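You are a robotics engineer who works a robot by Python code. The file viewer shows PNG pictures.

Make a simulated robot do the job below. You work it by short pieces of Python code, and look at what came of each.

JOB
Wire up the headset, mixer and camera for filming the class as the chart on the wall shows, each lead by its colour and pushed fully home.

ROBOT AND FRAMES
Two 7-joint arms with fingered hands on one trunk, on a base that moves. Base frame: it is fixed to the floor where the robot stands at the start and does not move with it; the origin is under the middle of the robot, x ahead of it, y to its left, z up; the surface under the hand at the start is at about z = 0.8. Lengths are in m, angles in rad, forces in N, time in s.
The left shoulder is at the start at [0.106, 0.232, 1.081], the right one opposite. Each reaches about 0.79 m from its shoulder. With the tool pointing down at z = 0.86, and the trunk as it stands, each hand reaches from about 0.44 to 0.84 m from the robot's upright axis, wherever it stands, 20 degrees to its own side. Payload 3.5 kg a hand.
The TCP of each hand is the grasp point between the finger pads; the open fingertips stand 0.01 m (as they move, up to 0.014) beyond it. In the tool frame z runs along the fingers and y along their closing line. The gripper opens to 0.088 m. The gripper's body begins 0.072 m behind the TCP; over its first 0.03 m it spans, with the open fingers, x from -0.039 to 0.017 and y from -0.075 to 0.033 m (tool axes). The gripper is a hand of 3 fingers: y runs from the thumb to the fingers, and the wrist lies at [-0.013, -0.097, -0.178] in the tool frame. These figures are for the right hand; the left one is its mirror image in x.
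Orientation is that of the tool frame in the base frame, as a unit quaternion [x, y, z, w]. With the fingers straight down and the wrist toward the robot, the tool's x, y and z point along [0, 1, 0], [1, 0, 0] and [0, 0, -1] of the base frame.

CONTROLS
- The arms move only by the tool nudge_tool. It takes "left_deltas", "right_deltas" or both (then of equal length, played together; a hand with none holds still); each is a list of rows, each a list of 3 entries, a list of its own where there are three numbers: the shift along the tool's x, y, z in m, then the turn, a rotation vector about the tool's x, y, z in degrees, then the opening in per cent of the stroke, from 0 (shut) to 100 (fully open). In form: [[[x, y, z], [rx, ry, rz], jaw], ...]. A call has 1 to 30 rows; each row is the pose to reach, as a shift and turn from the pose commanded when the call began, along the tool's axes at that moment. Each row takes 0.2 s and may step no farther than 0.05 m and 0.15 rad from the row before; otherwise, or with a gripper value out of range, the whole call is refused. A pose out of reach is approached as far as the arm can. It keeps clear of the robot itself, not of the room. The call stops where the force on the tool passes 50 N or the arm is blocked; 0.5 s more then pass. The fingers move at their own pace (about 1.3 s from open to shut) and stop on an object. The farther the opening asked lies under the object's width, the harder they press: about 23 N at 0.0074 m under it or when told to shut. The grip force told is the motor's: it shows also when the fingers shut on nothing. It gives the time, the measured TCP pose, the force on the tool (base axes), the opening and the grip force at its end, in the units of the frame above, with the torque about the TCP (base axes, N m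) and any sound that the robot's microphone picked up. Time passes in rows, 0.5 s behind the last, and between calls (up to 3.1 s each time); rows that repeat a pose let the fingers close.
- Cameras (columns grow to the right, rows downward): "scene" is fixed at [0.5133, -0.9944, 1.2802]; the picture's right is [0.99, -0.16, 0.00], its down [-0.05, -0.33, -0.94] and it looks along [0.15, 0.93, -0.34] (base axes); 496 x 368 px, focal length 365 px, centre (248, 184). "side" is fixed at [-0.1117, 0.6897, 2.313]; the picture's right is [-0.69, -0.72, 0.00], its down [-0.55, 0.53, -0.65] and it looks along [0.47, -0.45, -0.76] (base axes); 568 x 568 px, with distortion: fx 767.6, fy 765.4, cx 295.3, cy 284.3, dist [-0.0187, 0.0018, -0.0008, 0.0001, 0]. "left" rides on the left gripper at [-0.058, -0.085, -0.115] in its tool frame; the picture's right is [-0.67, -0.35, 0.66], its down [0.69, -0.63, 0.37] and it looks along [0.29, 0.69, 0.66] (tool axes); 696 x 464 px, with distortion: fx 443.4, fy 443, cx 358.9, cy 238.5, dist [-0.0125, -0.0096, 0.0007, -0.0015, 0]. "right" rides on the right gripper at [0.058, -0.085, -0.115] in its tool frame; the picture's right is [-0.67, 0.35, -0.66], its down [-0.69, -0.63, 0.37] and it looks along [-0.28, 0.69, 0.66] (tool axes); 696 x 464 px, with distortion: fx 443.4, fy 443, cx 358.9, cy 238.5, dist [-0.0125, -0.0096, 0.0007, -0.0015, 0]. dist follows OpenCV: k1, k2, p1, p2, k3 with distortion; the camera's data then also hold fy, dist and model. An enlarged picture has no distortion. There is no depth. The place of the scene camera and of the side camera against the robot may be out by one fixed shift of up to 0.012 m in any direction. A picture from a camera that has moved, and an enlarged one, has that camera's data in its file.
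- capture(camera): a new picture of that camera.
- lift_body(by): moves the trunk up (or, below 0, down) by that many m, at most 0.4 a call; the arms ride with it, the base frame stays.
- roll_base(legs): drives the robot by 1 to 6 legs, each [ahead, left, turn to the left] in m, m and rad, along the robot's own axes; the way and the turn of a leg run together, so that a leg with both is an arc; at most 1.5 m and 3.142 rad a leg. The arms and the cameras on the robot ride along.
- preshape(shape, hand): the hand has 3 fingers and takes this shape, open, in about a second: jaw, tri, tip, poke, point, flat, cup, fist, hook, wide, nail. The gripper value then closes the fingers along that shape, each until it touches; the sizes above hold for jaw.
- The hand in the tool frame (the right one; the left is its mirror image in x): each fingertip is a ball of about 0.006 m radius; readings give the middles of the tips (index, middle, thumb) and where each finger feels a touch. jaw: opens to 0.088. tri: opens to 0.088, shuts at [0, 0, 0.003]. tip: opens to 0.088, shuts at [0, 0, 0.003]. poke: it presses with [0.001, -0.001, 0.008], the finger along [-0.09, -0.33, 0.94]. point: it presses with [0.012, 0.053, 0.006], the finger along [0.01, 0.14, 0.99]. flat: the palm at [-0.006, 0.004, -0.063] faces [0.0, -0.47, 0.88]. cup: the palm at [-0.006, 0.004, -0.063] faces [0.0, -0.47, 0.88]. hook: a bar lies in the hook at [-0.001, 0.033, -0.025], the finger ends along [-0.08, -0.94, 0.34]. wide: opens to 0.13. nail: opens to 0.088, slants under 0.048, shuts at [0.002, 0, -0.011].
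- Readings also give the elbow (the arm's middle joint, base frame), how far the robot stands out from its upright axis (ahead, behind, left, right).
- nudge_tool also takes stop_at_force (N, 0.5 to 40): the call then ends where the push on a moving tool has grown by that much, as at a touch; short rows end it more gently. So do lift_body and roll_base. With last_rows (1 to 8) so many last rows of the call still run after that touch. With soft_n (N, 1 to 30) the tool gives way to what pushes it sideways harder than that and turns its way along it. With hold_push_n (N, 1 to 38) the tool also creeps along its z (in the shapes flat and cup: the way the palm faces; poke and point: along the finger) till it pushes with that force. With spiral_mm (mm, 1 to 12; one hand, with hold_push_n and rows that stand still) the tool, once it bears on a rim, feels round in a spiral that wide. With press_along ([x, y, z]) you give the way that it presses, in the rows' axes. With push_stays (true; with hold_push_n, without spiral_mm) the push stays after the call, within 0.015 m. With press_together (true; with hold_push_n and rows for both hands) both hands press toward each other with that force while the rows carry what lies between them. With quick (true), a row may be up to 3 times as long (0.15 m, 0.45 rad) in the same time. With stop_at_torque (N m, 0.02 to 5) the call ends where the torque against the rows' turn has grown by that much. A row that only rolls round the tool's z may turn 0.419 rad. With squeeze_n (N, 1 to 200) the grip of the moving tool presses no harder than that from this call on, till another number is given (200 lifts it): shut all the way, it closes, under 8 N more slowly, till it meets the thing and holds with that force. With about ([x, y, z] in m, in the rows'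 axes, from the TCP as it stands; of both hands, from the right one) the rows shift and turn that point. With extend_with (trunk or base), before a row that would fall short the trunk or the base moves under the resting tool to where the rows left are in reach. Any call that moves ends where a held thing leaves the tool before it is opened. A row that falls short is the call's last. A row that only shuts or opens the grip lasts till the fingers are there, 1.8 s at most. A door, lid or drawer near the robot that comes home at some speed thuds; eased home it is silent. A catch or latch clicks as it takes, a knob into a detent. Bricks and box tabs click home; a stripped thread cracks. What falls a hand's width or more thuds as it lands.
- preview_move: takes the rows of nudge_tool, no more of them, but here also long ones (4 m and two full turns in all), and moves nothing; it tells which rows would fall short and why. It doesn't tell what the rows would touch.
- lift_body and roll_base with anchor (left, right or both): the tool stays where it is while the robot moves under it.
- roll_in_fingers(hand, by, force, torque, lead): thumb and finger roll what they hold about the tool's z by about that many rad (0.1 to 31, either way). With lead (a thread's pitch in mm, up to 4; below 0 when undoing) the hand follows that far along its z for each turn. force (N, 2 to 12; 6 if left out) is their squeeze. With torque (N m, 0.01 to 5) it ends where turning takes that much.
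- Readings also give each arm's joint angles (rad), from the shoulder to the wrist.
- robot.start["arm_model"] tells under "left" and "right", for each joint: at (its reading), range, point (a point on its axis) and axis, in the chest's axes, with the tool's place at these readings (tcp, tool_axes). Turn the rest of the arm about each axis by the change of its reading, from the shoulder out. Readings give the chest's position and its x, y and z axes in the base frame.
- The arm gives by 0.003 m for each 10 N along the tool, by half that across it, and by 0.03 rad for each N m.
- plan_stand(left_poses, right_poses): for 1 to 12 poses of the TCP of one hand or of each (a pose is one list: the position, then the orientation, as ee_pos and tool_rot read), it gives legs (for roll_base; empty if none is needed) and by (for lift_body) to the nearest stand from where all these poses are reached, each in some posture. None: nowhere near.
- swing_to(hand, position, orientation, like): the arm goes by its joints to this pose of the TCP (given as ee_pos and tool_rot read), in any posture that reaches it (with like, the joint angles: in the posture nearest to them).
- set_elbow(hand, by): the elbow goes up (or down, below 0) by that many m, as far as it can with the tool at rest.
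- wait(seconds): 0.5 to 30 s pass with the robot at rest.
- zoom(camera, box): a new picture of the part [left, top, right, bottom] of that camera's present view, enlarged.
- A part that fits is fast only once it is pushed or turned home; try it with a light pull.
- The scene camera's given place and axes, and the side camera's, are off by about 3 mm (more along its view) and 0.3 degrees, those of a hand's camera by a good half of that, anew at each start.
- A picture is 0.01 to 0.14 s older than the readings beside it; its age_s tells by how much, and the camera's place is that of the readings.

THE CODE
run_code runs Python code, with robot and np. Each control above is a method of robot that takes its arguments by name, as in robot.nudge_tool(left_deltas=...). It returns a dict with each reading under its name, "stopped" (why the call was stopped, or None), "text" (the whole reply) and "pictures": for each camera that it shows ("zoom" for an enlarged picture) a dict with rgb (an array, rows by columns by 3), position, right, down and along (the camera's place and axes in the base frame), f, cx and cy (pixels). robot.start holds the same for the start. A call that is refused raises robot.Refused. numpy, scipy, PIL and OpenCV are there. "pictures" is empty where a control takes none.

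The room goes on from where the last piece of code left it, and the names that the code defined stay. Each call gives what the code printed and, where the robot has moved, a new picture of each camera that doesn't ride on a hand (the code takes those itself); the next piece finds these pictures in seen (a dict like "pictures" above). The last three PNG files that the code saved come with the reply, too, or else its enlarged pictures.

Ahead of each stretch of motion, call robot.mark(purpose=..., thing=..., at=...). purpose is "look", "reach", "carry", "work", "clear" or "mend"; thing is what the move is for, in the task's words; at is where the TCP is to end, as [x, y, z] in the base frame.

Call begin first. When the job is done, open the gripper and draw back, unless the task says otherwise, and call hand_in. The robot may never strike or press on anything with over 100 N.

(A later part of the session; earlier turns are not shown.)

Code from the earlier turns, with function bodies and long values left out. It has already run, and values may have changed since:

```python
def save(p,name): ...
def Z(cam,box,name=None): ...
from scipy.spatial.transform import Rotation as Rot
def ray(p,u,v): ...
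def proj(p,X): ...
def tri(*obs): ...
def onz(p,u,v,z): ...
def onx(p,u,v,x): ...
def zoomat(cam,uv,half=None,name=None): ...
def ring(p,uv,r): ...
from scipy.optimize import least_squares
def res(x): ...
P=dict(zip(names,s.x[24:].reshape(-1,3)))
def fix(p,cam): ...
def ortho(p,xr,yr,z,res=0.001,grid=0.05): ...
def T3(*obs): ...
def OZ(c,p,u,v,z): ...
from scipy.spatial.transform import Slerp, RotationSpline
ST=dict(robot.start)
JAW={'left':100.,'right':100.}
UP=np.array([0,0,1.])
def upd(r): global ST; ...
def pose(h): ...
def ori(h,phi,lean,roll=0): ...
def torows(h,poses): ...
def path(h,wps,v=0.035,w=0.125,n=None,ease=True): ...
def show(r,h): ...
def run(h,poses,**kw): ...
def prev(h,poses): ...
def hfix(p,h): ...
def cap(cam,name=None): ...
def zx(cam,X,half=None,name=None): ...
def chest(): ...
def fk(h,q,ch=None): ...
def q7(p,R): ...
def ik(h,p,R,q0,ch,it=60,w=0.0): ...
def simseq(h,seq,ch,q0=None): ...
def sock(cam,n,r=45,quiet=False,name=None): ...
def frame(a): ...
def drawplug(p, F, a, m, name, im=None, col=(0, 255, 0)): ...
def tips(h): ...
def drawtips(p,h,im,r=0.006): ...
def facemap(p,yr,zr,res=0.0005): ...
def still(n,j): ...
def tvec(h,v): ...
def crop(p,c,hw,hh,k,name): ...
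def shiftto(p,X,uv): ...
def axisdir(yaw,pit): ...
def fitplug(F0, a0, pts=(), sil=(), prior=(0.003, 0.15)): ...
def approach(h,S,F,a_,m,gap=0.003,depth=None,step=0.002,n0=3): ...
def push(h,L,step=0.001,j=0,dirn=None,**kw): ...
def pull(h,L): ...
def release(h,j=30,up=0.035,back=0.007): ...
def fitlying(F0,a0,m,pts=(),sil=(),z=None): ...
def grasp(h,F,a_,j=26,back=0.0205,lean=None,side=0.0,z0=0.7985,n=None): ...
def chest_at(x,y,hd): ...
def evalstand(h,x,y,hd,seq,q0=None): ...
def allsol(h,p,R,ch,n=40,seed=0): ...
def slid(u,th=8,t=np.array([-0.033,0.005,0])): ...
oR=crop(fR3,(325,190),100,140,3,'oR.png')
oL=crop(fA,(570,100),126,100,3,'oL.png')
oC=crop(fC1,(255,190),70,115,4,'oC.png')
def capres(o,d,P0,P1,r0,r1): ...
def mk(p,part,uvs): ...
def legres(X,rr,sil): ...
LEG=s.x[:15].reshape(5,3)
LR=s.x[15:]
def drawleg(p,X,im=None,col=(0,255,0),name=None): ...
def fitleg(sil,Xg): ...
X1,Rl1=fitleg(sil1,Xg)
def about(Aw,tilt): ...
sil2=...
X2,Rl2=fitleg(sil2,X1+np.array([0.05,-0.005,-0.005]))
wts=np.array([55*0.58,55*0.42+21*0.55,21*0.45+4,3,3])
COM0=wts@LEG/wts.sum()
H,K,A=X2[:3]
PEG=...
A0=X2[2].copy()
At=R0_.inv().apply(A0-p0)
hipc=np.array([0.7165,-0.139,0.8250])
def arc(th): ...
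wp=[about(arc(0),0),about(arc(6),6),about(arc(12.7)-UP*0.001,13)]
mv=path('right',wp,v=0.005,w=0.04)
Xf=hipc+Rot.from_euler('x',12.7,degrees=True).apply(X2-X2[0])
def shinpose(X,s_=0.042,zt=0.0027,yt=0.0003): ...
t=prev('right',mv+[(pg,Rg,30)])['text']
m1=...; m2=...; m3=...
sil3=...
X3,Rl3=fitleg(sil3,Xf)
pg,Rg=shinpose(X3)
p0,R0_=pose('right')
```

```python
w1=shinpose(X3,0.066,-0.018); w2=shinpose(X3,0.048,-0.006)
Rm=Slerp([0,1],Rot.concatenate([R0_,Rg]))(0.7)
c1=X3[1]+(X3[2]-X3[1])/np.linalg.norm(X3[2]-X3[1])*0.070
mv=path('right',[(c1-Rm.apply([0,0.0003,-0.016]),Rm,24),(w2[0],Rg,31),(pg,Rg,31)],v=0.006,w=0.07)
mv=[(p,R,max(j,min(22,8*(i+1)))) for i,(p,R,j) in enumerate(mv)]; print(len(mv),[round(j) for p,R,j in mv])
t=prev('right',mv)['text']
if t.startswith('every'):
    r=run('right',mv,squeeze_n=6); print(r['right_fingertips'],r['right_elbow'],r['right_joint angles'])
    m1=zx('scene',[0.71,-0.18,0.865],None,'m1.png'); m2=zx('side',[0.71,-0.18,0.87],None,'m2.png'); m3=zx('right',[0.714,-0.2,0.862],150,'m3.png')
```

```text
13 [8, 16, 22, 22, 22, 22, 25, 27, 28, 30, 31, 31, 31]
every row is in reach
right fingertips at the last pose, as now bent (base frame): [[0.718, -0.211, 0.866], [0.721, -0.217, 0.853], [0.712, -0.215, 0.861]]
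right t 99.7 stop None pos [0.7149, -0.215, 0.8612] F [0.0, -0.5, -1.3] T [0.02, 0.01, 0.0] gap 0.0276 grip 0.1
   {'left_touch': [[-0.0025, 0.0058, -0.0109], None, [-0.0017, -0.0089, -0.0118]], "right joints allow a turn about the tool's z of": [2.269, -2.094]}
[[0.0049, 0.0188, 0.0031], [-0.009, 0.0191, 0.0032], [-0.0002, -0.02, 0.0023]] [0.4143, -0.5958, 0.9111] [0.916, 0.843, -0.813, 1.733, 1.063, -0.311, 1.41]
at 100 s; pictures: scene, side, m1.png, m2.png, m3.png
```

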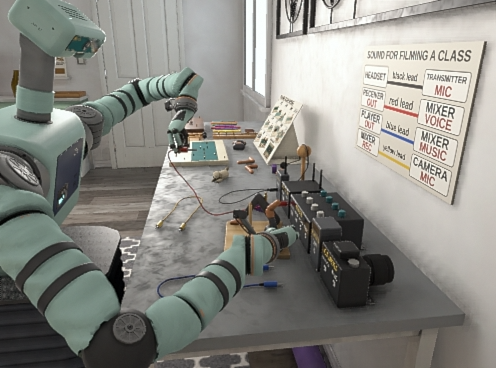

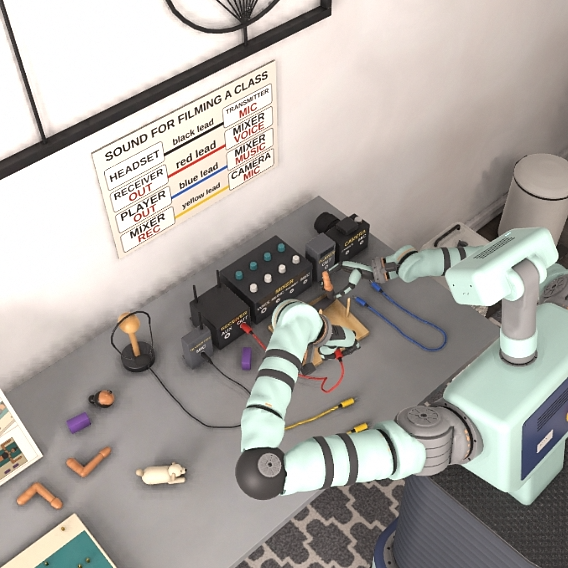

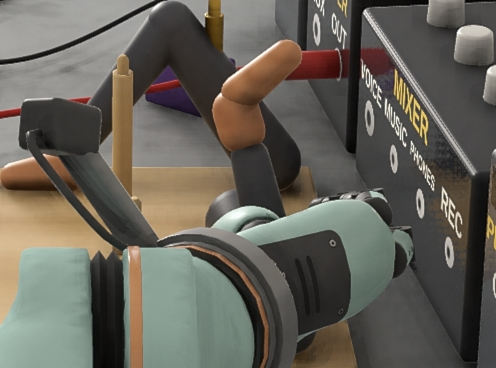

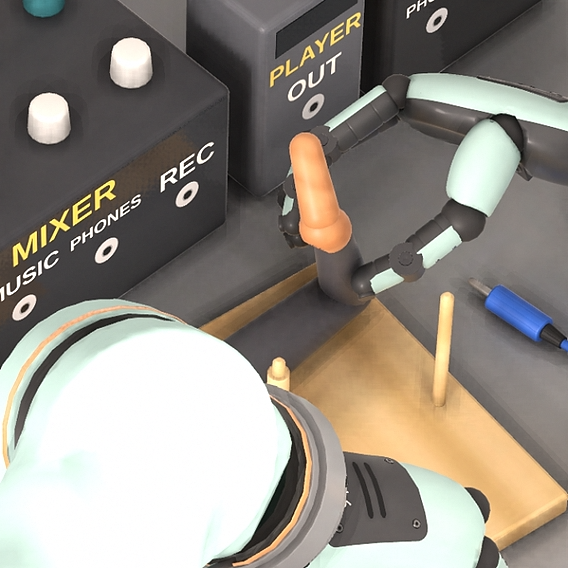

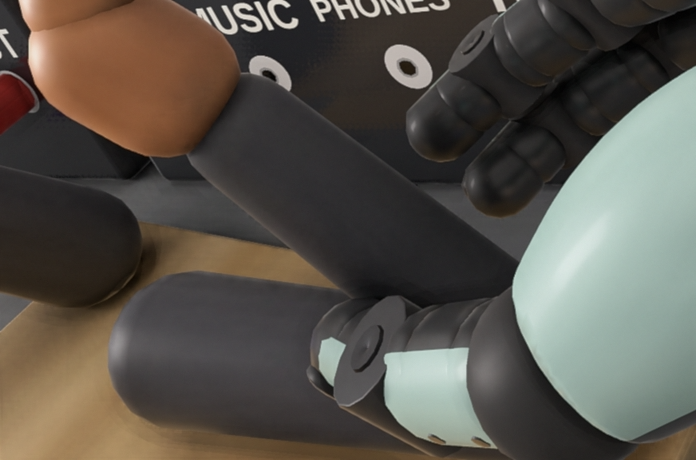

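```python
silh=mk(m3,'t',[(108,355),(130,300),(185,272),(130,409),(250,437),(380,450),(300,283)])+mk(m3,'s',[(195,165),(270,235),(345,293),(285,90),(380,160),(480,234)])
sil4=silh+mk(m1,'s',[(231,155),(235,200),(267,150),(280,205)])+mk(m1,'t',[(205,221),(215,198)])+mk(m1,'f',[(286,40),(301,54),(270,48),(240,70),(280,84)])
sil4+=mk(m2,'f',[(291,146),(305,132),(321,142),(295,190),(332,180)])+mk(m2,'t',[(235,333),(280,298),(330,335),(300,362)])+mk(m2,'s',[(316,262),(352,248)])
X4,Rl4=fitleg(sil4,X3)
p0,R0_=pose('right')
def shin_in_tool(X):
    Y=R0_.inv().apply(X-p0); d=(Y[2]-Y[1])/np.linalg.norm(Y[2]-Y[1]); s_=-Y[1][0]/d[0]; print('shin at tool x=0:',Y[1]+d*s_,'dir',d,'s',round(s_,4)); return Y
shin_in_tool(X4)
X4h,_=fitleg(silh,X4); shin_in_tool(X4h)
drawtips(m1,'right',drawleg(m1,X4)).save('m1.png'); drawtips(m2,'right',drawleg(m2,X4)).save('m2.png'); drawtips(m3,'right',drawleg(m3,X4)).save('m3.png')
print(proj(m3,np.array([P['music'],P['phones']])))
```

```text
[[ 0.7156 -0.1374  0.8263]
 [ 0.7181 -0.2262  0.8206]
 [ 0.7026 -0.1974  0.9005]
 [ 0.7023 -0.1914  0.9125]
 [ 0.7192 -0.1996  0.9317]] turn [55.2  3.1 24.4] 60.5 res mm [-0.  -0.   0.1  0.3  0.7  0.6  1.   0.1  1.   0.8  0.1  0.2  0.4 -0.2  1.6  0.1 -0.8  0.1 -0.7  0.4  0.2  0.1  0.   0.5 -0.3  0.1  0.2  0.7  0.3
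 -0.   1.8 -0.3  0.1  0.1 -1.7]
shin at tool x=0: [ 0.     -0.0045  0.0032] dir [ 0.9943 -0.1009 -0.0339] s 0.0422
[[ 0.7134 -0.1417  0.829 ]
 [ 0.7112 -0.2307  0.8303]
 [ 0.7007 -0.1951  0.9082]
 [ 0.7012 -0.1881  0.9196]
 [ 0.7185 -0.1957  0.9388]] turn [51.3  4.8 20.3] 55.4 res mm [-0.   0.  -0.   0.   0.2  0.   0.5 -0.5  0.3 -0.1 -0.1 -0.1  0. ]
shin at tool x=0: [ 0.     -0.0079 -0.0016] dir [ 0.9978 -0.0445  0.0492] s 0.0342
[[274.9578  79.4694]
 [412.9239  70.755 ]]
at 100 s; pictures: m1.png, m2.png, m3.png
```

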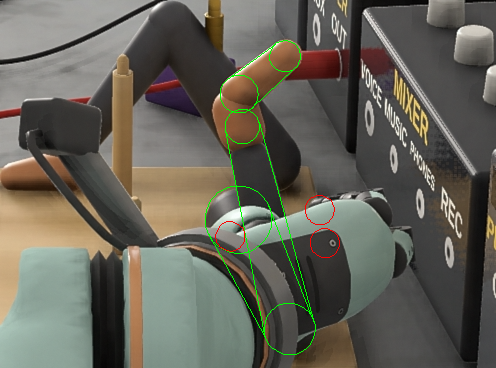

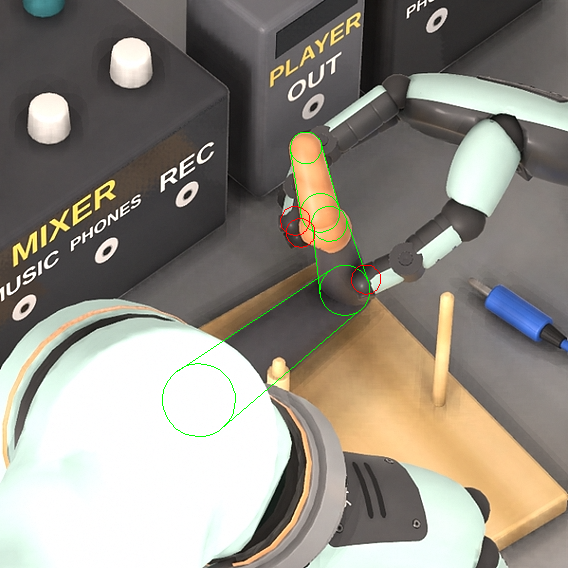

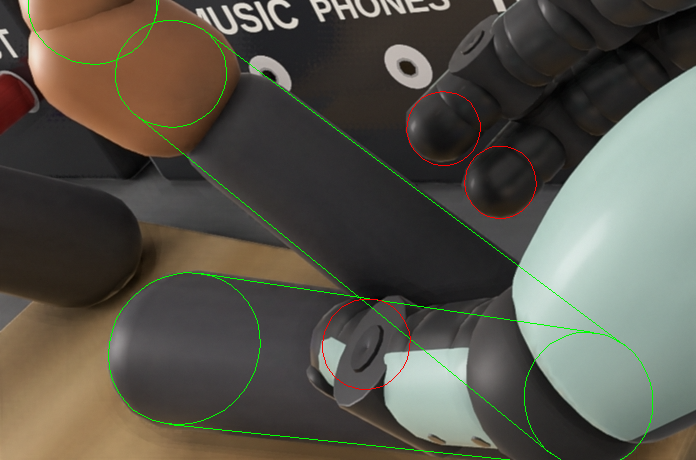

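```python
r=upd(robot.nudge_tool(right_deltas=[[[0,0,0.0003],[0,0,0],25.],[[0,0,0.0003],[0,0,0],0.]],squeeze_n=7)); JAW['right']=0; show(r,'right'); print(r['right_fingertips'])
m1=zx('scene',[0.71,-0.18,0.865],None,'m1.png'); m2=zx('side',[0.71,-0.18,0.87],None,'m2.png'); m3=zx('right',[0.714,-0.2,0.862],150,'m3.png')
```

```text
right t 101.4 stop None pos [0.7134, -0.2149, 0.8622] F [-0.3, 0.8, -0.8] T [0.01, -0.01, -0.03] gap 0.0157 grip 6.8
   {'left_touch': [[-0.0022, 0.0058, -0.011], None, [-0.0013, -0.0085, -0.0121]], 'right_touch': [[0.0054, 0.0099, 0.0041], [-0.0093, 0.0095, 0.0039], [-0.0001, -0.0078, 0.0033]], "right joints allow a turn about the tool's z of": [2.269, -2.094]}
[[0.0059, 0.0135, 0.0027], [-0.0084, 0.0141, 0.0044], [0.0004, -0.0132, 0.0011]]
at 101 s; pictures: scene, side, m1.png, m2.png, m3.png
```

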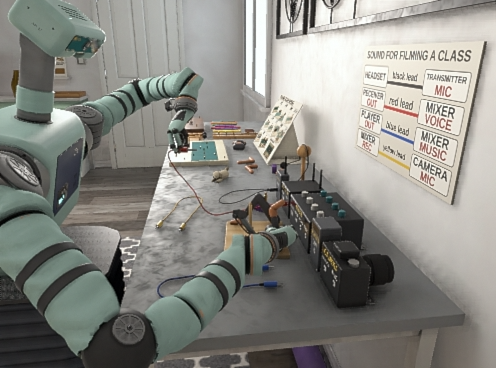

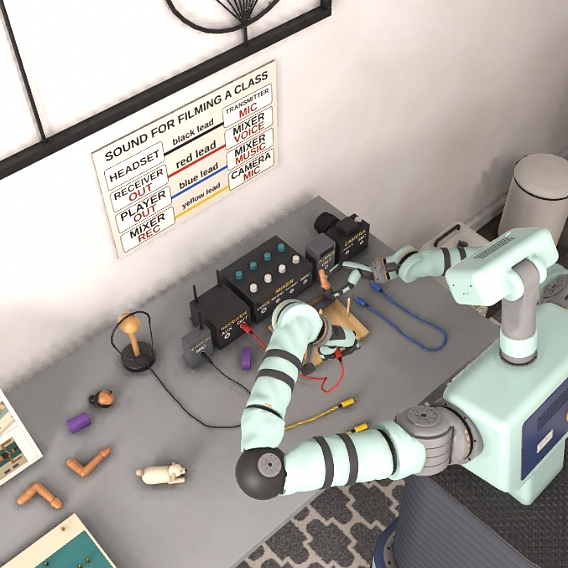

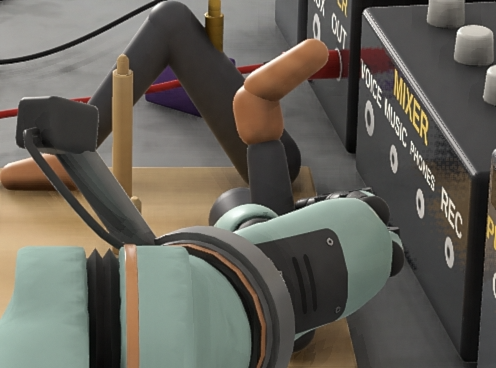

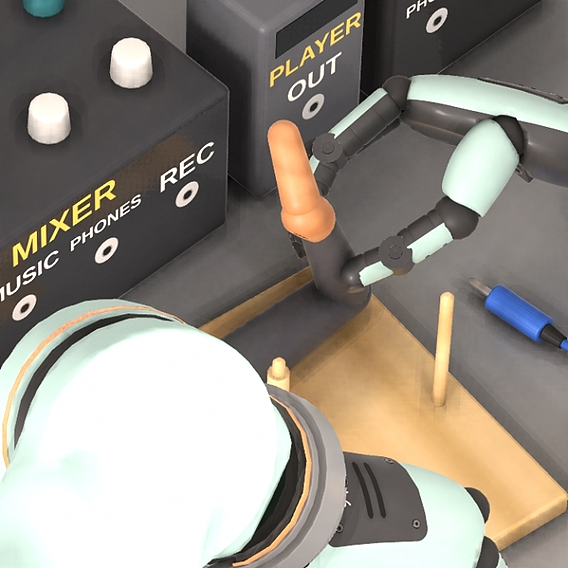

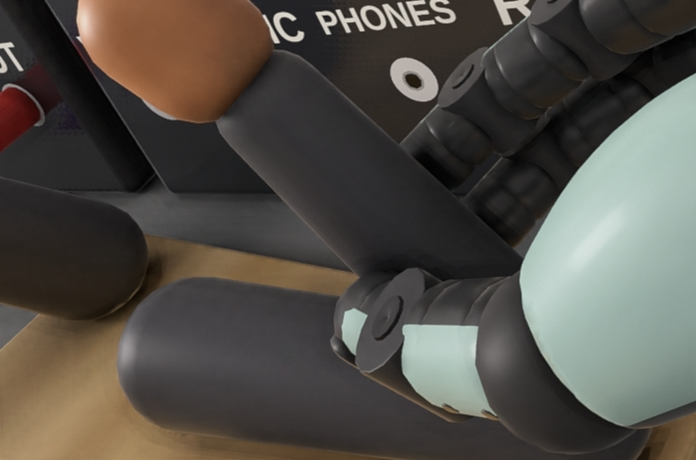

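```python
sil5=mk(m3,'t',[(118,365),(140,306),(195,277),(140,415),(250,441),(380,455),(300,288)])+mk(m3,'s',[(222,130),(290,208),(352,270),(310,65),(400,148),(490,232)])
sil5+=mk(m1,'s',[(247,155),(249,198),(284,150),(292,205)])+mk(m1,'t',[(209,221),(219,197)])+mk(m1,'f',[(313,39),(328,53),(297,45),(263,65),(305,82)])
sil5+=mk(m2,'f',[(267,134),(281,120),(297,129),(273,175),(310,160)])+mk(m2,'t',[(235,332),(280,295),(330,333),(300,360)])+mk(m2,'s',[(307,255),(347,240)])
X5,Rl5=fitleg(sil5,X3)
p0,R0_=pose('right'); Y5=shin_in_tool(X5); Rrel=R0_.inv()*Rl5
def handfor(Rleg,hip): 
    R=Rleg*Rrel.inv(); return (np.array(hip)-R.apply(Y5[0]),R,0)
I=Rot.identity(); sl=Slerp([0,1],Rot.concatenate([Rl5,I]))
wp=[handfor(sl(0.25),X5[0]+[0.001,-0.002,0.004]),handfor(sl(0.65),[0.718,-0.153,0.836]),handfor(I,[0.708,-0.164,0.842]),handfor(I,LEG[0]+UP*0.019)]
print(wp[-1][0],wp[-1][1].as_matrix())
mv=path('right',wp,v=0.008,w=0.075); print(len(mv)); t=prev('right',mv)['text']
simseq('right',[(str(i),p,R) for i,(p,R,j) in enumerate(wp)],chest())
for p,R,j in wp: print('cam',p+R.apply([0.058,-0.085,-0.115]))
```

```text
[[ 0.717  -0.1376  0.8251]
 [ 0.7171 -0.2265  0.8213]
 [ 0.7109 -0.1958  0.9017]
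 [ 0.712  -0.1895  0.9134]
 [ 0.7308 -0.1977  0.9309]] turn [55.3  8.4 20.2] 59.4 res mm [-0.1 -0.7 -0.3  0.9  1.3  1.   0.5 -0.3  0.7  0.7  0.3  0.1 -0.3  0.   0.7  0.1 -0.4 -0.3  0.1  0.1  0.4  0.1  0.2  0.9 -0.1  0.2  0.3  0.6  1.2
  0.1  3.  -1.3 -0.6  0.4 -0.1]
shin at tool x=0: [0.     0.0006 0.0038] dir [ 0.9999  0.0078 -0.013 ] s 0.0425
[ 0.6585 -0.1752  0.9219] [[ 0.0894  0.9375  0.3362]
 [ 0.9724 -0.1553  0.1743]
 [ 0.2156  0.3114 -0.9255]]
18
every row is in reach
right fingertips at the last pose, as now bent (base frame): [[0.674, -0.173, 0.924], [0.673, -0.186, 0.92], [0.648, -0.174, 0.915]]
0        err 0.0002 q [ 0.93  0.77 -0.68  1.9   0.85 -0.84  1.72] margin 0.62 elbow [ 0.42 -0.58  0.9 ] wrist [ 0.59 -0.35  0.96]
1        err 0.0000 q [ 1.13  0.67 -0.77  2.01  0.86 -1.54  2.01] margin 0.50 elbow [ 0.47 -0.54  0.93] wrist [ 0.56 -0.28  1.03]
2        err 0.0000 q [ 1.3   0.48 -0.87  1.98  1.01 -2.17  2.22] margin 0.53 elbow [ 0.5  -0.47  0.95] wrist [ 0.53 -0.2   1.05]
3        err 0.0000 q [ 1.27  0.47 -0.87  2.05  1.05 -2.28  2.29] margin 0.46 elbow [ 0.49 -0.47  0.94] wrist [ 0.51 -0.2   1.05]
cam [ 0.6052 -0.2599  0.9861]
cam [ 0.584  -0.1896  1.0164]
cam [ 0.5652 -0.1231  1.0145]
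cam [ 0.5454 -0.1256  1.0144]
at 101 s; pictures: scene, side
```

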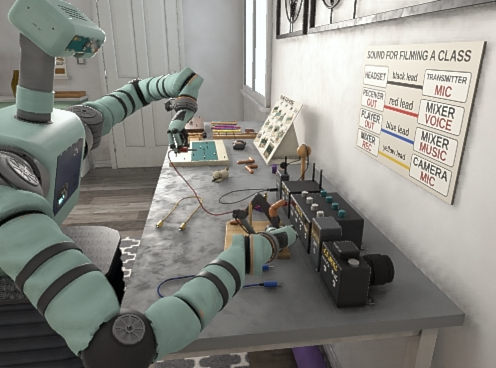

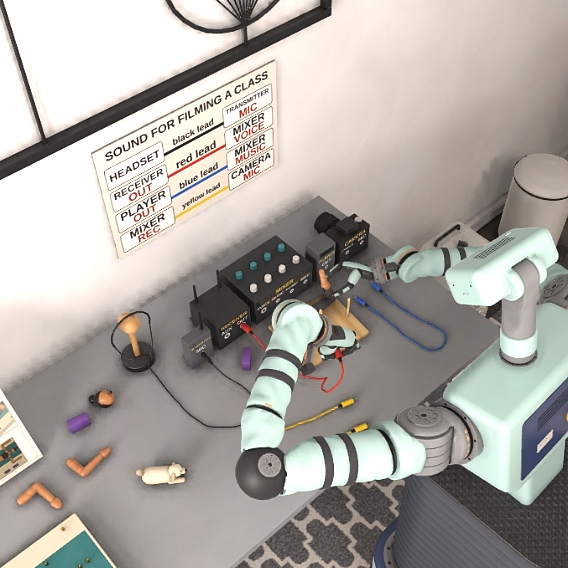

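```python
robot.mark(purpose='mend',thing='leg of the wooden figure, back onto its pegs',at=[float(x) for x in wp[-1][0]-UP*0.019])
r=run('right',mv,squeeze_n=12); print(r['right_fingertips'],r['right_elbow'])
p1,R1_=pose('right'); Xp=p1+R1_.apply(Y5); print(Xp-LEG)
m1=zx('scene',[0.672,-0.175,0.875],None); m1c=crop(m1,proj(m1,np.array([0.672,-0.175,0.885])),95,150,3,'m1c.png'); m2=zx('side',[0.672,-0.175,0.88],None,'m2.png'); m3=zx('right',[0.668,-0.165,0.885],190,'m3.png')
```

```text
right t 105.9 stop None pos [0.6588, -0.1747, 0.9224] F [0.0, 0.6, -0.5] T [0.0, 0.03, 0.04] gap 0.0139 grip 12.0
   {'left_touch': [[-0.0035, 0.0063, -0.0113], None, [-0.0017, -0.0088, -0.0114]], 'right_touch': [[0.0058, 0.0094, 0.0029], [-0.0088, 0.01, 0.0035], [-0.0008, -0.0086, 0.0025]], "right joints allow a turn about the tool's z of": [0.349, -5.76]}
[[0.0056, 0.0133, 0.0026], [-0.0087, 0.0143, 0.0029], [0.0003, -0.0132, 0.0014]] [0.4925, -0.4696, 0.9354]
[[ 0.0006  0.0006  0.0196]
 [ 0.0006  0.0005  0.0195]
 [ 0.      0.0005  0.0195]
 [-0.0001  0.0005  0.0195]
 [-0.0002  0.0006  0.0195]]
at 106 s; pictures: scene, side, m1c.png, m2.png, m3.png
```

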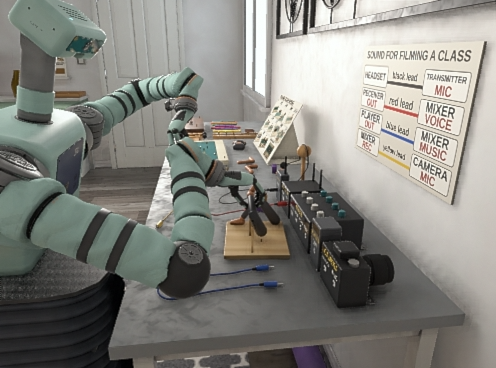

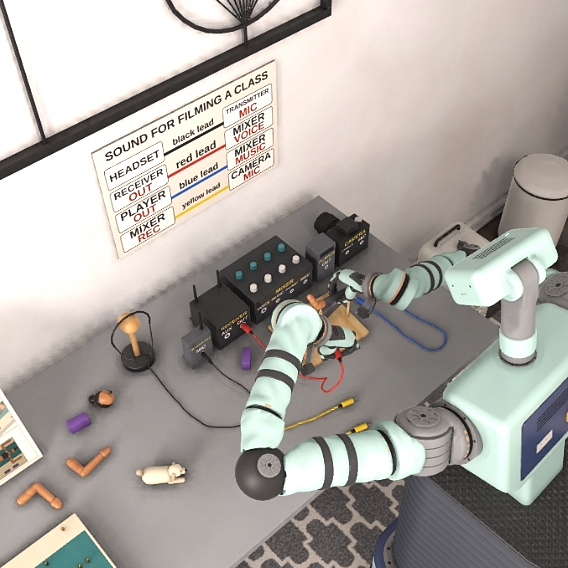

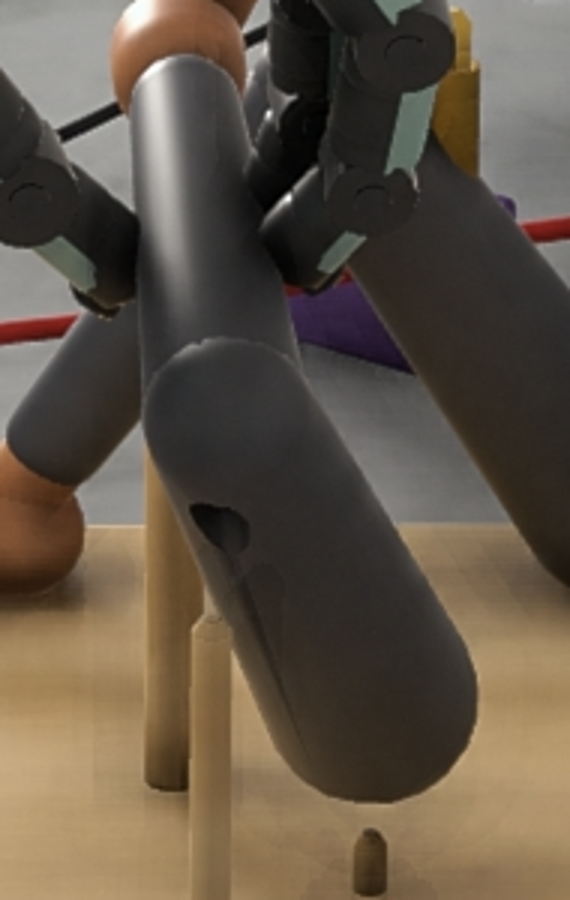

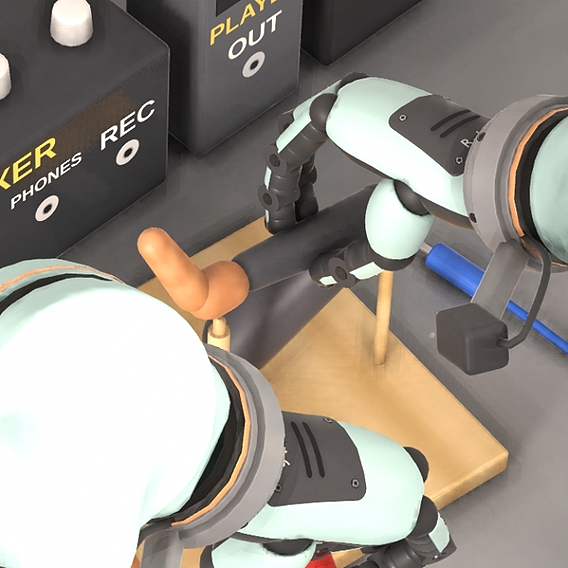

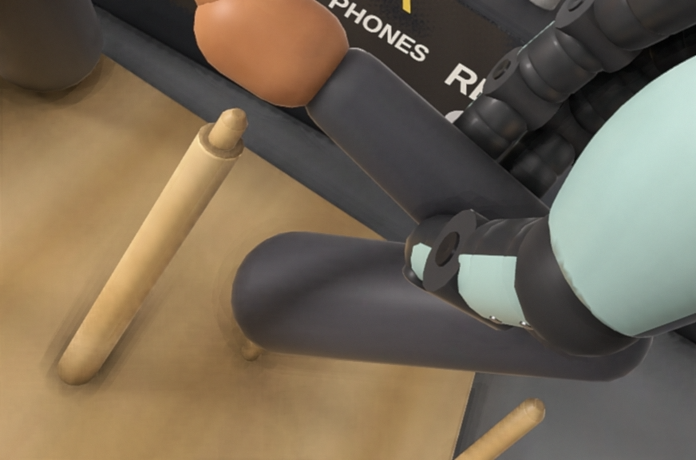

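```python
def fitstick(obs,x0):
    def rs(x):
        out=[]
        for p,u,v in obs:
            o,d=ray(p,u,v); n=np.cross(UP,d); n/=np.linalg.norm(n); out.append(abs((np.array([x[0],x[1],0.85])-o)@n)-x[2])
        return np.array(out)*1000
    s=least_squares(rs,x0,x_scale=0.001); print(s.x,s.fun.round(1)); return s.x
def o(p,l): return [(p,u,v) for u,v in l]
print('first')
s1a=fitstick(o(oR,[(50,330),(5,408),(92,375),(25,495)])+o(oL,[(297,375),(368,570),(365,330),(448,570)])+o(oC,[(167,620),(166,730)]),[0.665,-0.13,0.0045])
s2a=fitstick(o(oC,[(204,650),(204,900),(239,660),(236,900)])+o(oR,[(370,792),(333,832),(400,800),(367,838)]),[0.655,-0.217,0.0025])
print('now')
s1b=fitstick(o(m3,[(196,145),(70,342),(240,162),(100,366)])+o(m1c,[(144,470),(144,770)])+o(m2,[(208,340),(229,345)]),[0.665,-0.13,0.0045])
s2b=fitstick(o(m1c,[(191,650),(190,890),(230,650),(229,890)])+o(m3,[(520,404),(465,451),(540,423),(500,455)])+o(m2,[(379,285),(374,355),(392,285),(386,355)]),[0.655,-0.217,0.0025])
sil6=mk(m1c,'s',[(131,130),(135,220),(141,370),(245,120),(291,325),(142,410),(150,450)])+mk(m1c,'t',[(350,465),(450,630),(478,700),(455,770),(375,802),(300,775),(250,680)])
sil6+=mk(m3,'t',[(231,295),(250,252),(295,232),(255,343),(400,364),(560,377),(380,238)])+mk(m3,'s',[(312,118),(360,168),(410,215),(380,62),(450,122),(530,195),(640,363),(610,380)])
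sil6+=mk(m2,'f',[(137,242),(150,228),(165,232),(160,280),(195,265)])+mk(m2,'s',[(245,253),(300,222),(360,190),(255,290),(305,268)])
X6,Rl6=fitleg(sil6,Xp); print(((X6-LEG)*1000).round(1))
drawleg(m1c,X6,name='m1c.png'); drawleg(m2,X6,name='m2.png'); drawleg(m3,X6,name='m3.png')
```

```text
first
[ 0.6652 -0.1291  0.0045] [-0.3  0.2  0.   0.  -0.2  0.2 -0.1  0.  -0.   0.1]
[ 0.6554 -0.2169  0.0027] [ 0.2  0.   0.2  0.  -0.2  0.  -0.2 -0. ]
now
[ 0.6641 -0.1311  0.0046] [-1.   0.1  0.7 -0.3  0.6  0.6  0.5 -1.2]
[ 0.6539 -0.2188  0.0027] [ 0.1  0.1 -0.3 -0.2 -0.6 -0.7  1.1  1.   1.   0.8 -1.  -1.1]
[[ 0.6864 -0.1672  0.8403]
 [ 0.6559 -0.215   0.9089]
 [ 0.6638 -0.1309  0.9267]
 [ 0.6675 -0.1182  0.9284]
 [ 0.6829 -0.1117  0.9495]] turn [-1.3  0.9  0.2] 1.6 res mm [ 0.1  0.1  0.   0.5  1.   0.1 -0.3  0.7  0.1  0.  -0.2 -1.3 -0.5 -0.3  0.2 -0.2 -0.3  0.5  1.   0.9  0.7  0.2  0.8  0.7  0.1  0.1 -0.5  0.5  0.9
  0.4  0.2  0.  -0.1 -0.2 -0.7  0.2  0.6  0.2 -0.5]
[[-1.8 -0.6 17.4]
 [-0.5  0.8 19. ]
 [-0.6  1.3 17. ]
 [-0.6  1.3 16.6]
 [-0.3  1.9 16.2]]
at 106 s; pictures: m1c.png, m2.png, m3.png
```

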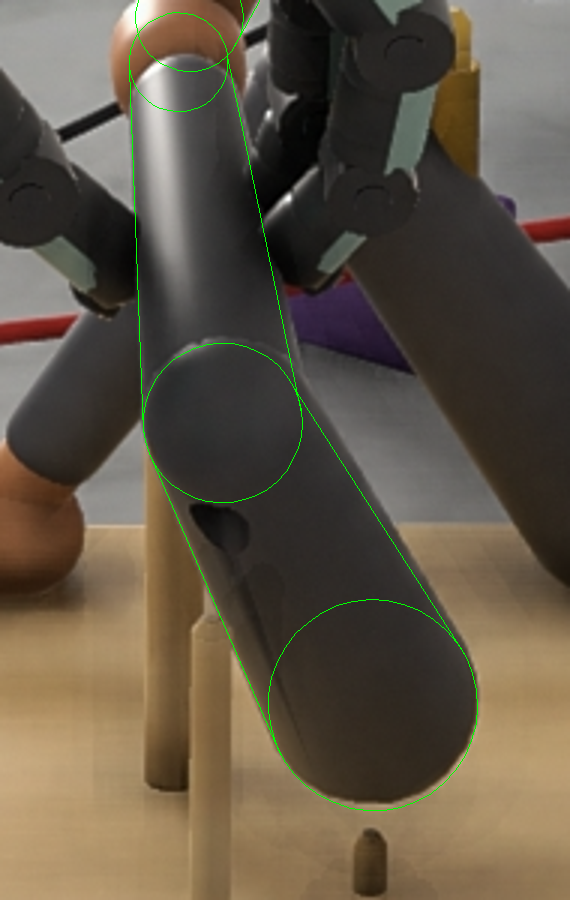

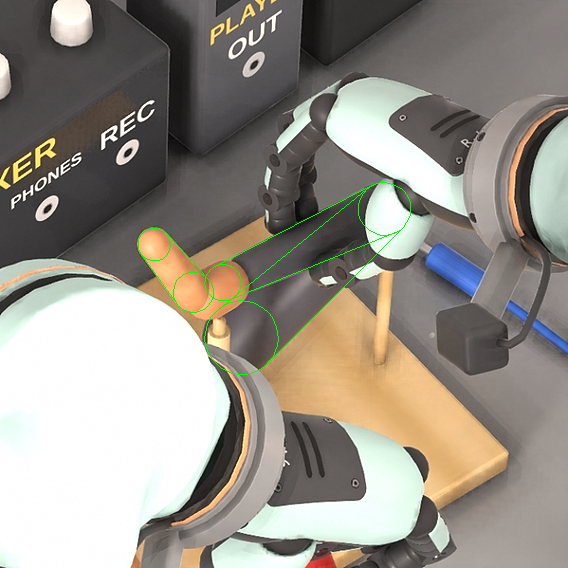

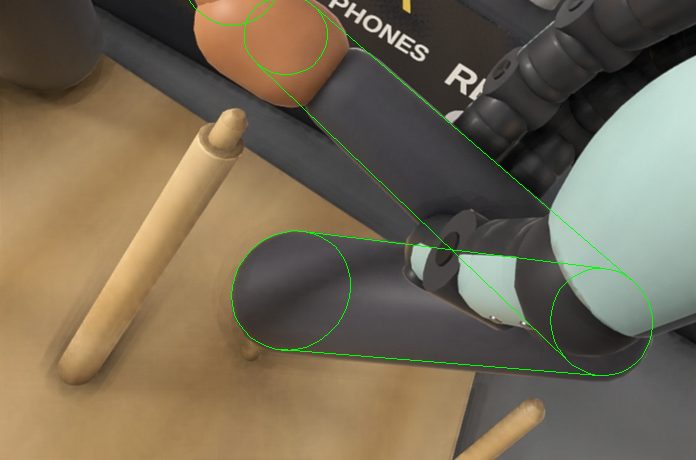

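```python
def jointfit(camsil,camstk,Xg):
    c=LEG.mean(0); nC=len(camsil)
    f=lambda x:Rot.from_rotvec(x[3:6]).apply(LEG-c)+c+x[:3]
    def rs(x):
        X=f(x); out=[]
        for i,(sl_,st) in enumerate(zip(camsil,camstk)):
            t=x[6+3*i:9+3*i]
            out+=list(legres(X,LR,[(pt,o_+t,d) for pt,o_,d in sl_])/0.0004)
            for S_,o_,d in st:
                n=np.cross(UP,d); n/=np.linalg.norm(n); out.append((abs((np.array([S_[0],S_[1],0.85])-o_-t)@n)-S_[2])/0.0002)
            out+=list(t/np.array([.002,.002,.0007]))
        return np.array(out)
    s=least_squares(rs,np.r_[Xg.mean(0)-c,np.zeros(3+3*nC)],x_scale=[.001]*3+[.02]*3+[.001]*3*nC,loss='soft_l1')
    X=f(s.x); print(((X-LEG)*1000).round(1),'turn',np.degrees(s.x[3:6]).round(1),'cams',(s.x[6:]*1000).round(1),'rms',s.fun.std().round(2))
    return X,Rot.from_rotvec(s.x[3:6])
def st(p,S_,l): return [(S_,)+ray(p,u,v) for u,v in l]
stk=[st(m1c,s1a,[(144,470),(144,770)])+st(m1c,s2a,[(191,650),(190,890),(230,650),(229,890)]),
     st(m3,s1a,[(196,145),(70,342),(240,162),(100,366)])+st(m3,s2a,[(520,404),(465,451),(540,423),(500,455)]),
     st(m2,s1a,[(208,340),(229,345)])+st(m2,s2a,[(379,285),(374,355),(392,285),(386,355)])]
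X6,Rl6=jointfit([sil6[:14],sil6[14:29],sil6[29:]],stk,X6)
```

```text
[[-0.   1.6 17.5]
 [ 1.4  2.2 18.7]
 [ 0.7  2.6 17.3]
 [ 0.6  2.7 17.1]
 [ 0.8  3.2 16.8]] turn [-0.8  0.7  0.6] cams [ 1.5  0.5 -0.1  2.4  2.2 -0.   1.1  0.9  0.1] rms 1.05
at 106 s; pictures: none, as the robot has not moved
```

```python
p0,R0_=pose('right'); c6_=X6.mean(0); cL=LEG.mean(0); Rc=Rl6.inv()
def legat(dz): return (cL+UP*dz+Rc.apply(p0-c6_),Rc*R0_,0)
mv=[legat(dz) for dz in(0.016,0.0135,0.012,0.0105,0.009,0.0075,0.006,0.0045,0.003,0.0015,0.0,-0.001)]
r=run('right',mv,stop_at_force=2.2); print(r['right_fingertips'],'height left',pose('right')[0][2]-legat(0)[0][2])
m1=zx('scene',[0.672,-0.175,0.875],None); m1c=crop(m1,proj(m1,np.array([0.672,-0.175,0.875])),95,150,3,None or 'm1c.png'); drawleg(m1c,LEG,name='m1c.png'); m2=zx('side',[0.672,-0.175,0.88],None,'m2.png'); m3=zx('right',[0.668,-0.165,0.875],190,'m3.png')
```

```text
right t 108.0 stop stopped in row 8 (right hand): the force on the tool changed by as much as was asked; the commanded pose now lies on the row's line, as far along as the tool got pos [0.6577, -0.1785, 0.9111] F [0.5, 0.1, 0.4] T [-0.02, 0.0, 0.01] gap 0.014 grip 11.7
   {'left_touch': [[-0.0036, 0.006, -0.011], None, [-0.0019, -0.0089, -0.0125]], 'right_touch': [[0.0051, 0.0096, 0.004], [-0.0098, 0.0095, 0.0024], [0.0006, -0.0081, 0.0032]], "right joints allow a turn about the tool's z of": [0.349, -5.76], 'stopped in row 8 (right hand)': "the force on the tool changed by as much as was asked; the commanded pose now lies on the row's line, as far along as the tool got"}
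[[0.0056, 0.0133, 0.0026], [-0.0094, 0.0131, 0.0022], [0.0003, -0.0132, 0.0014]] height left 0.006780469967589076
at 108 s; pictures: scene, side, m1c.png, m2.png, m3.png
```

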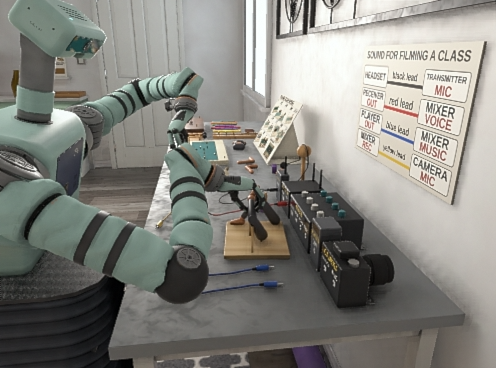

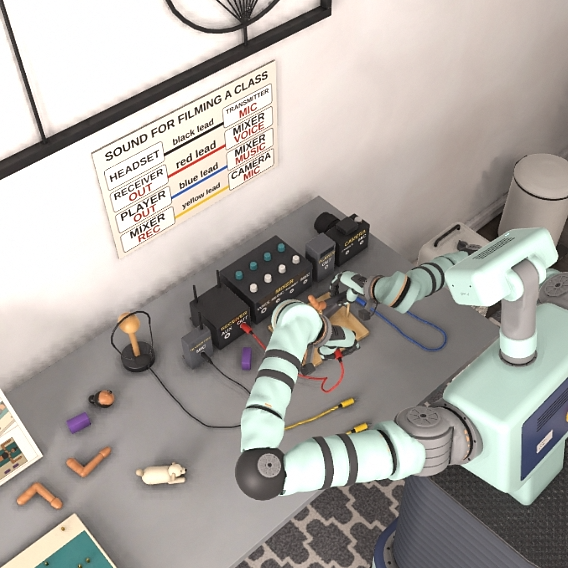

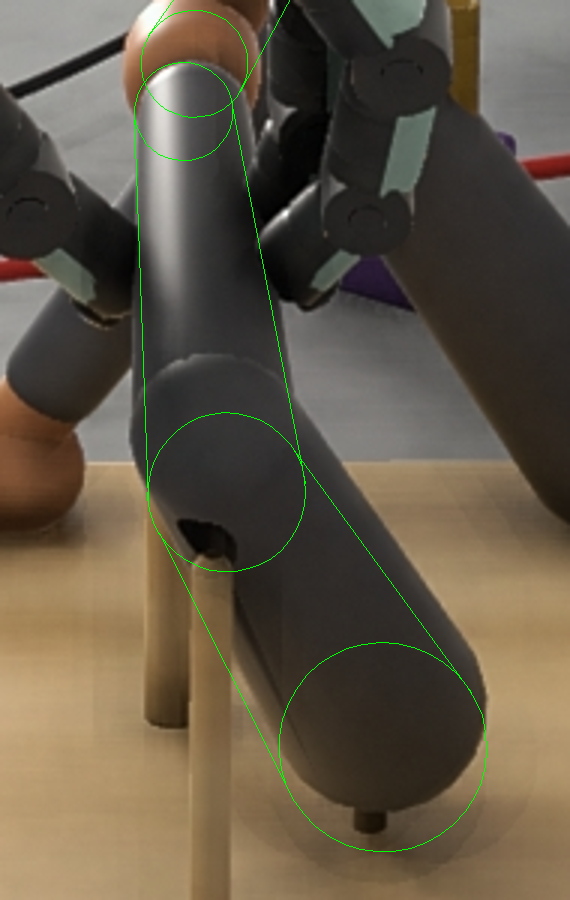

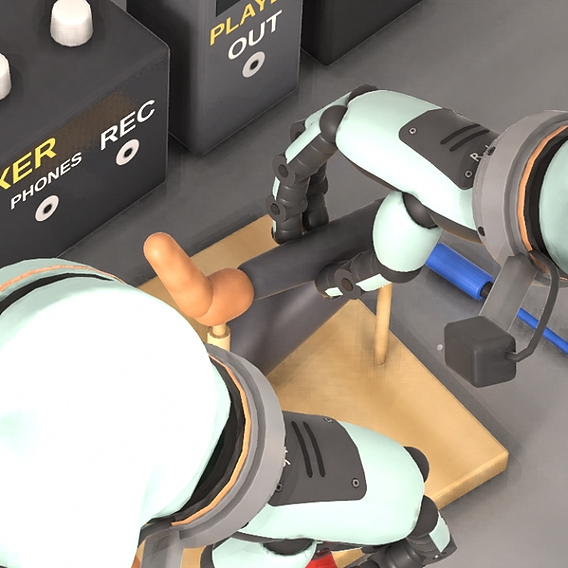

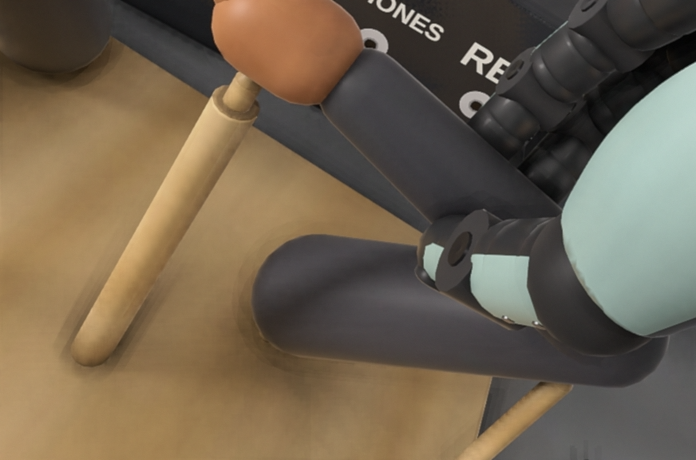

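```python
m1d=crop(m1,proj(m1,np.array([0.672,-0.175,0.875])),95,150,3,'m1c.png')
s_c=mk(m1d,'s',[(137,130),(136,220),(132,400),(250,130),(289,340),(130,430),(140,465)])+mk(m1d,'t',[(350,478),(455,632),(487,705),(465,775),(385,811),(310,785),(255,690)])
s_h=mk(m3,'t',[(252,297),(270,255),(315,235),(276,347),(420,369),(580,383),(400,243)])+mk(m3,'s',[(326,117),(372,168),(425,217),(395,62),(465,123),(545,197),(660,365),(630,386)])
s_s=mk(m2,'f',[(143,247),(156,233),(171,237),(165,287),(200,270)])+mk(m2,'s',[(250,259),(305,231),(365,203),(260,298),(310,278)])
stk=[st(m1d,s1a,[(144,540),(144,710)])+st(m1d,s2a,[(191,600),(190,890),(231,620),(229,890)]),
     st(m3,s1a,[(211,98),(80,330),(254,125),(112,352)])+st(m3,s2a,[(535,388),(470,446),(562,401),(510,447)]),
     st(m2,s1a,[(208,340),(229,345)])+st(m2,s2a,[(379,290),(374,355),(392,290),(386,355)])]
X7,Rl7=jointfit([s_c,s_h,s_s],stk,X6-UP*0.011)
m5=zx('right',[0.665,-0.13,0.905],None,'m5.png')
m2z=zx('side',[0.665,-0.13,0.905],None); crop(m2z,proj(m2z,np.array([0.665,-0.13,0.91])),70,70,5,'m2z.png')
drawleg(m1d,X7,name='m1c.png')
```

```text
[[ 0.4 -3.1  9.5]
 [-0.8 -1.1 10.3]
 [ 1.6 -1.1  9. ]
 [ 1.9 -1.2  8.7]
 [ 2.2 -1.3  8.6]] turn [-0.9  0.1 -1.6] cams [ 1.6  1.8  0.1  3.1  1.6 -0.1  1.   1.1 -0. ] rms 0.86
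at 108 s; pictures: m5.png, m2z.png, m1c.png
```

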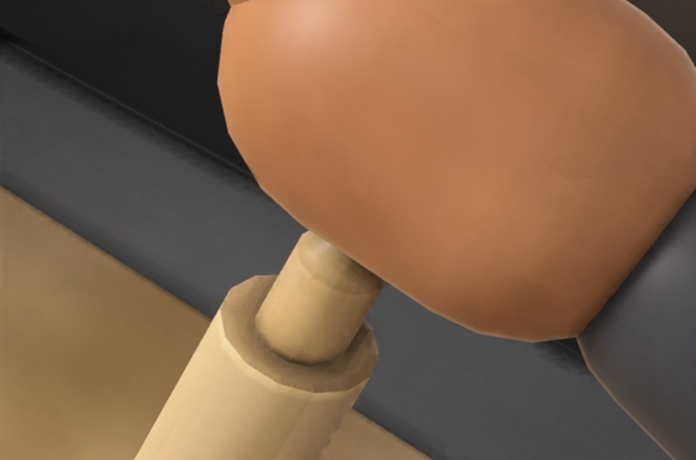

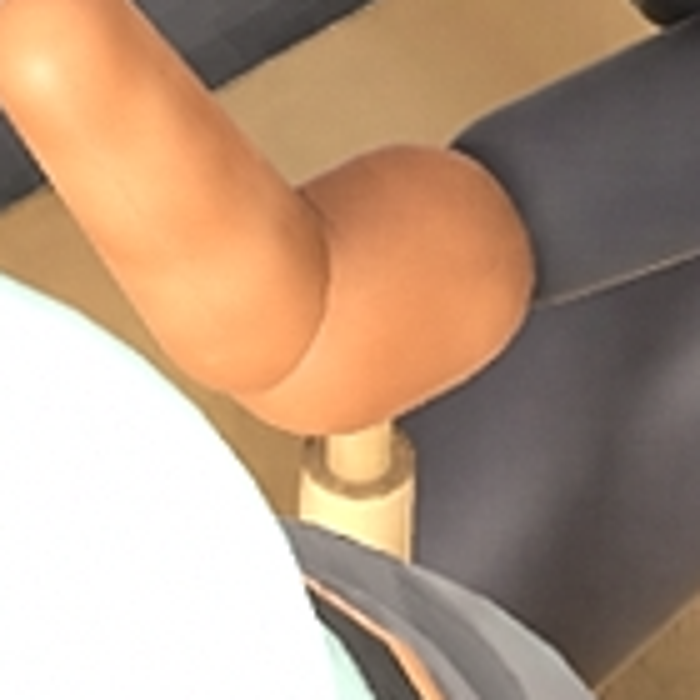

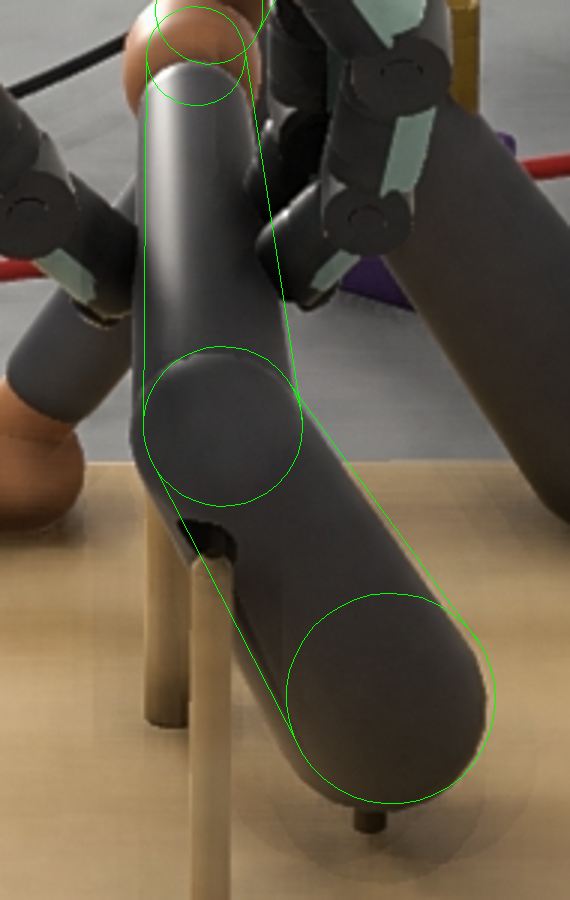

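```python
p0,R0_=pose('right'); c6_=X7.mean(0); Rc=Rot.from_rotvec(Rl7.inv().as_rotvec()*0.8)
c6_=np.mean(X7[:3],0); cL=np.mean(LEG[:3],0); print((cL-c6_)*1000)
mv=[legat(dz) for dz in(0.0102,0.0098,0.0088,0.0076,0.0064,0.0052,0.004,0.0028,0.0016,0.0004,-0.0008)]
r=run('right',mv,stop_at_force=3); print(r['right_fingertips'],'height left',pose('right')[0][2]-legat(0)[0][2])
m1=zx('scene',[0.672,-0.175,0.875],None); m1d=crop(m1,proj(m1,np.array([0.672,-0.175,0.875])),95,150,3,'m1c.png'); drawleg(m1d,LEG,name='m1c.png'); m3=zx('right',[0.668,-0.165,0.875],190,'m3.png')
m2=zx('side',[0.672,-0.175,0.88],None,'m2.png')
```

```text
[-0.4002  1.7744 -9.5716]
right t 111.0 stop stopped in row 11 (right hand): the force on the tool changed by as much as was asked; the commanded pose now lies on the row's line, as far along as the tool got pos [0.6573, -0.1784, 0.9026] F [-0.6, 0.1, 1.0] T [0.02, -0.05, 0.01] gap 0.0154 grip 12.2
   {'left_touch': [[-0.0032, 0.0066, -0.009], None, [-0.0026, -0.0083, -0.0111]], 'right_touch': [[0.0048, 0.0086, 0.0037], [-0.0084, 0.0096, 0.0032], [0.0006, -0.0077, 0.0014]], "right joints allow a turn about the tool's z of": [0.524, -1.396], 'stopped in row 11 (right hand)': "the force on the tool changed by as much as was asked; the commanded pose now lies on the row's line, as far along as the tool got"}
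[[0.0056, 0.0133, 0.0026], [-0.0093, 0.0144, 0.0028], [0.0003, -0.0132, 0.0014]] height left 0.0011624817925267594
at 111 s; pictures: scene, side, m1c.png, m3.png, m2.png
```

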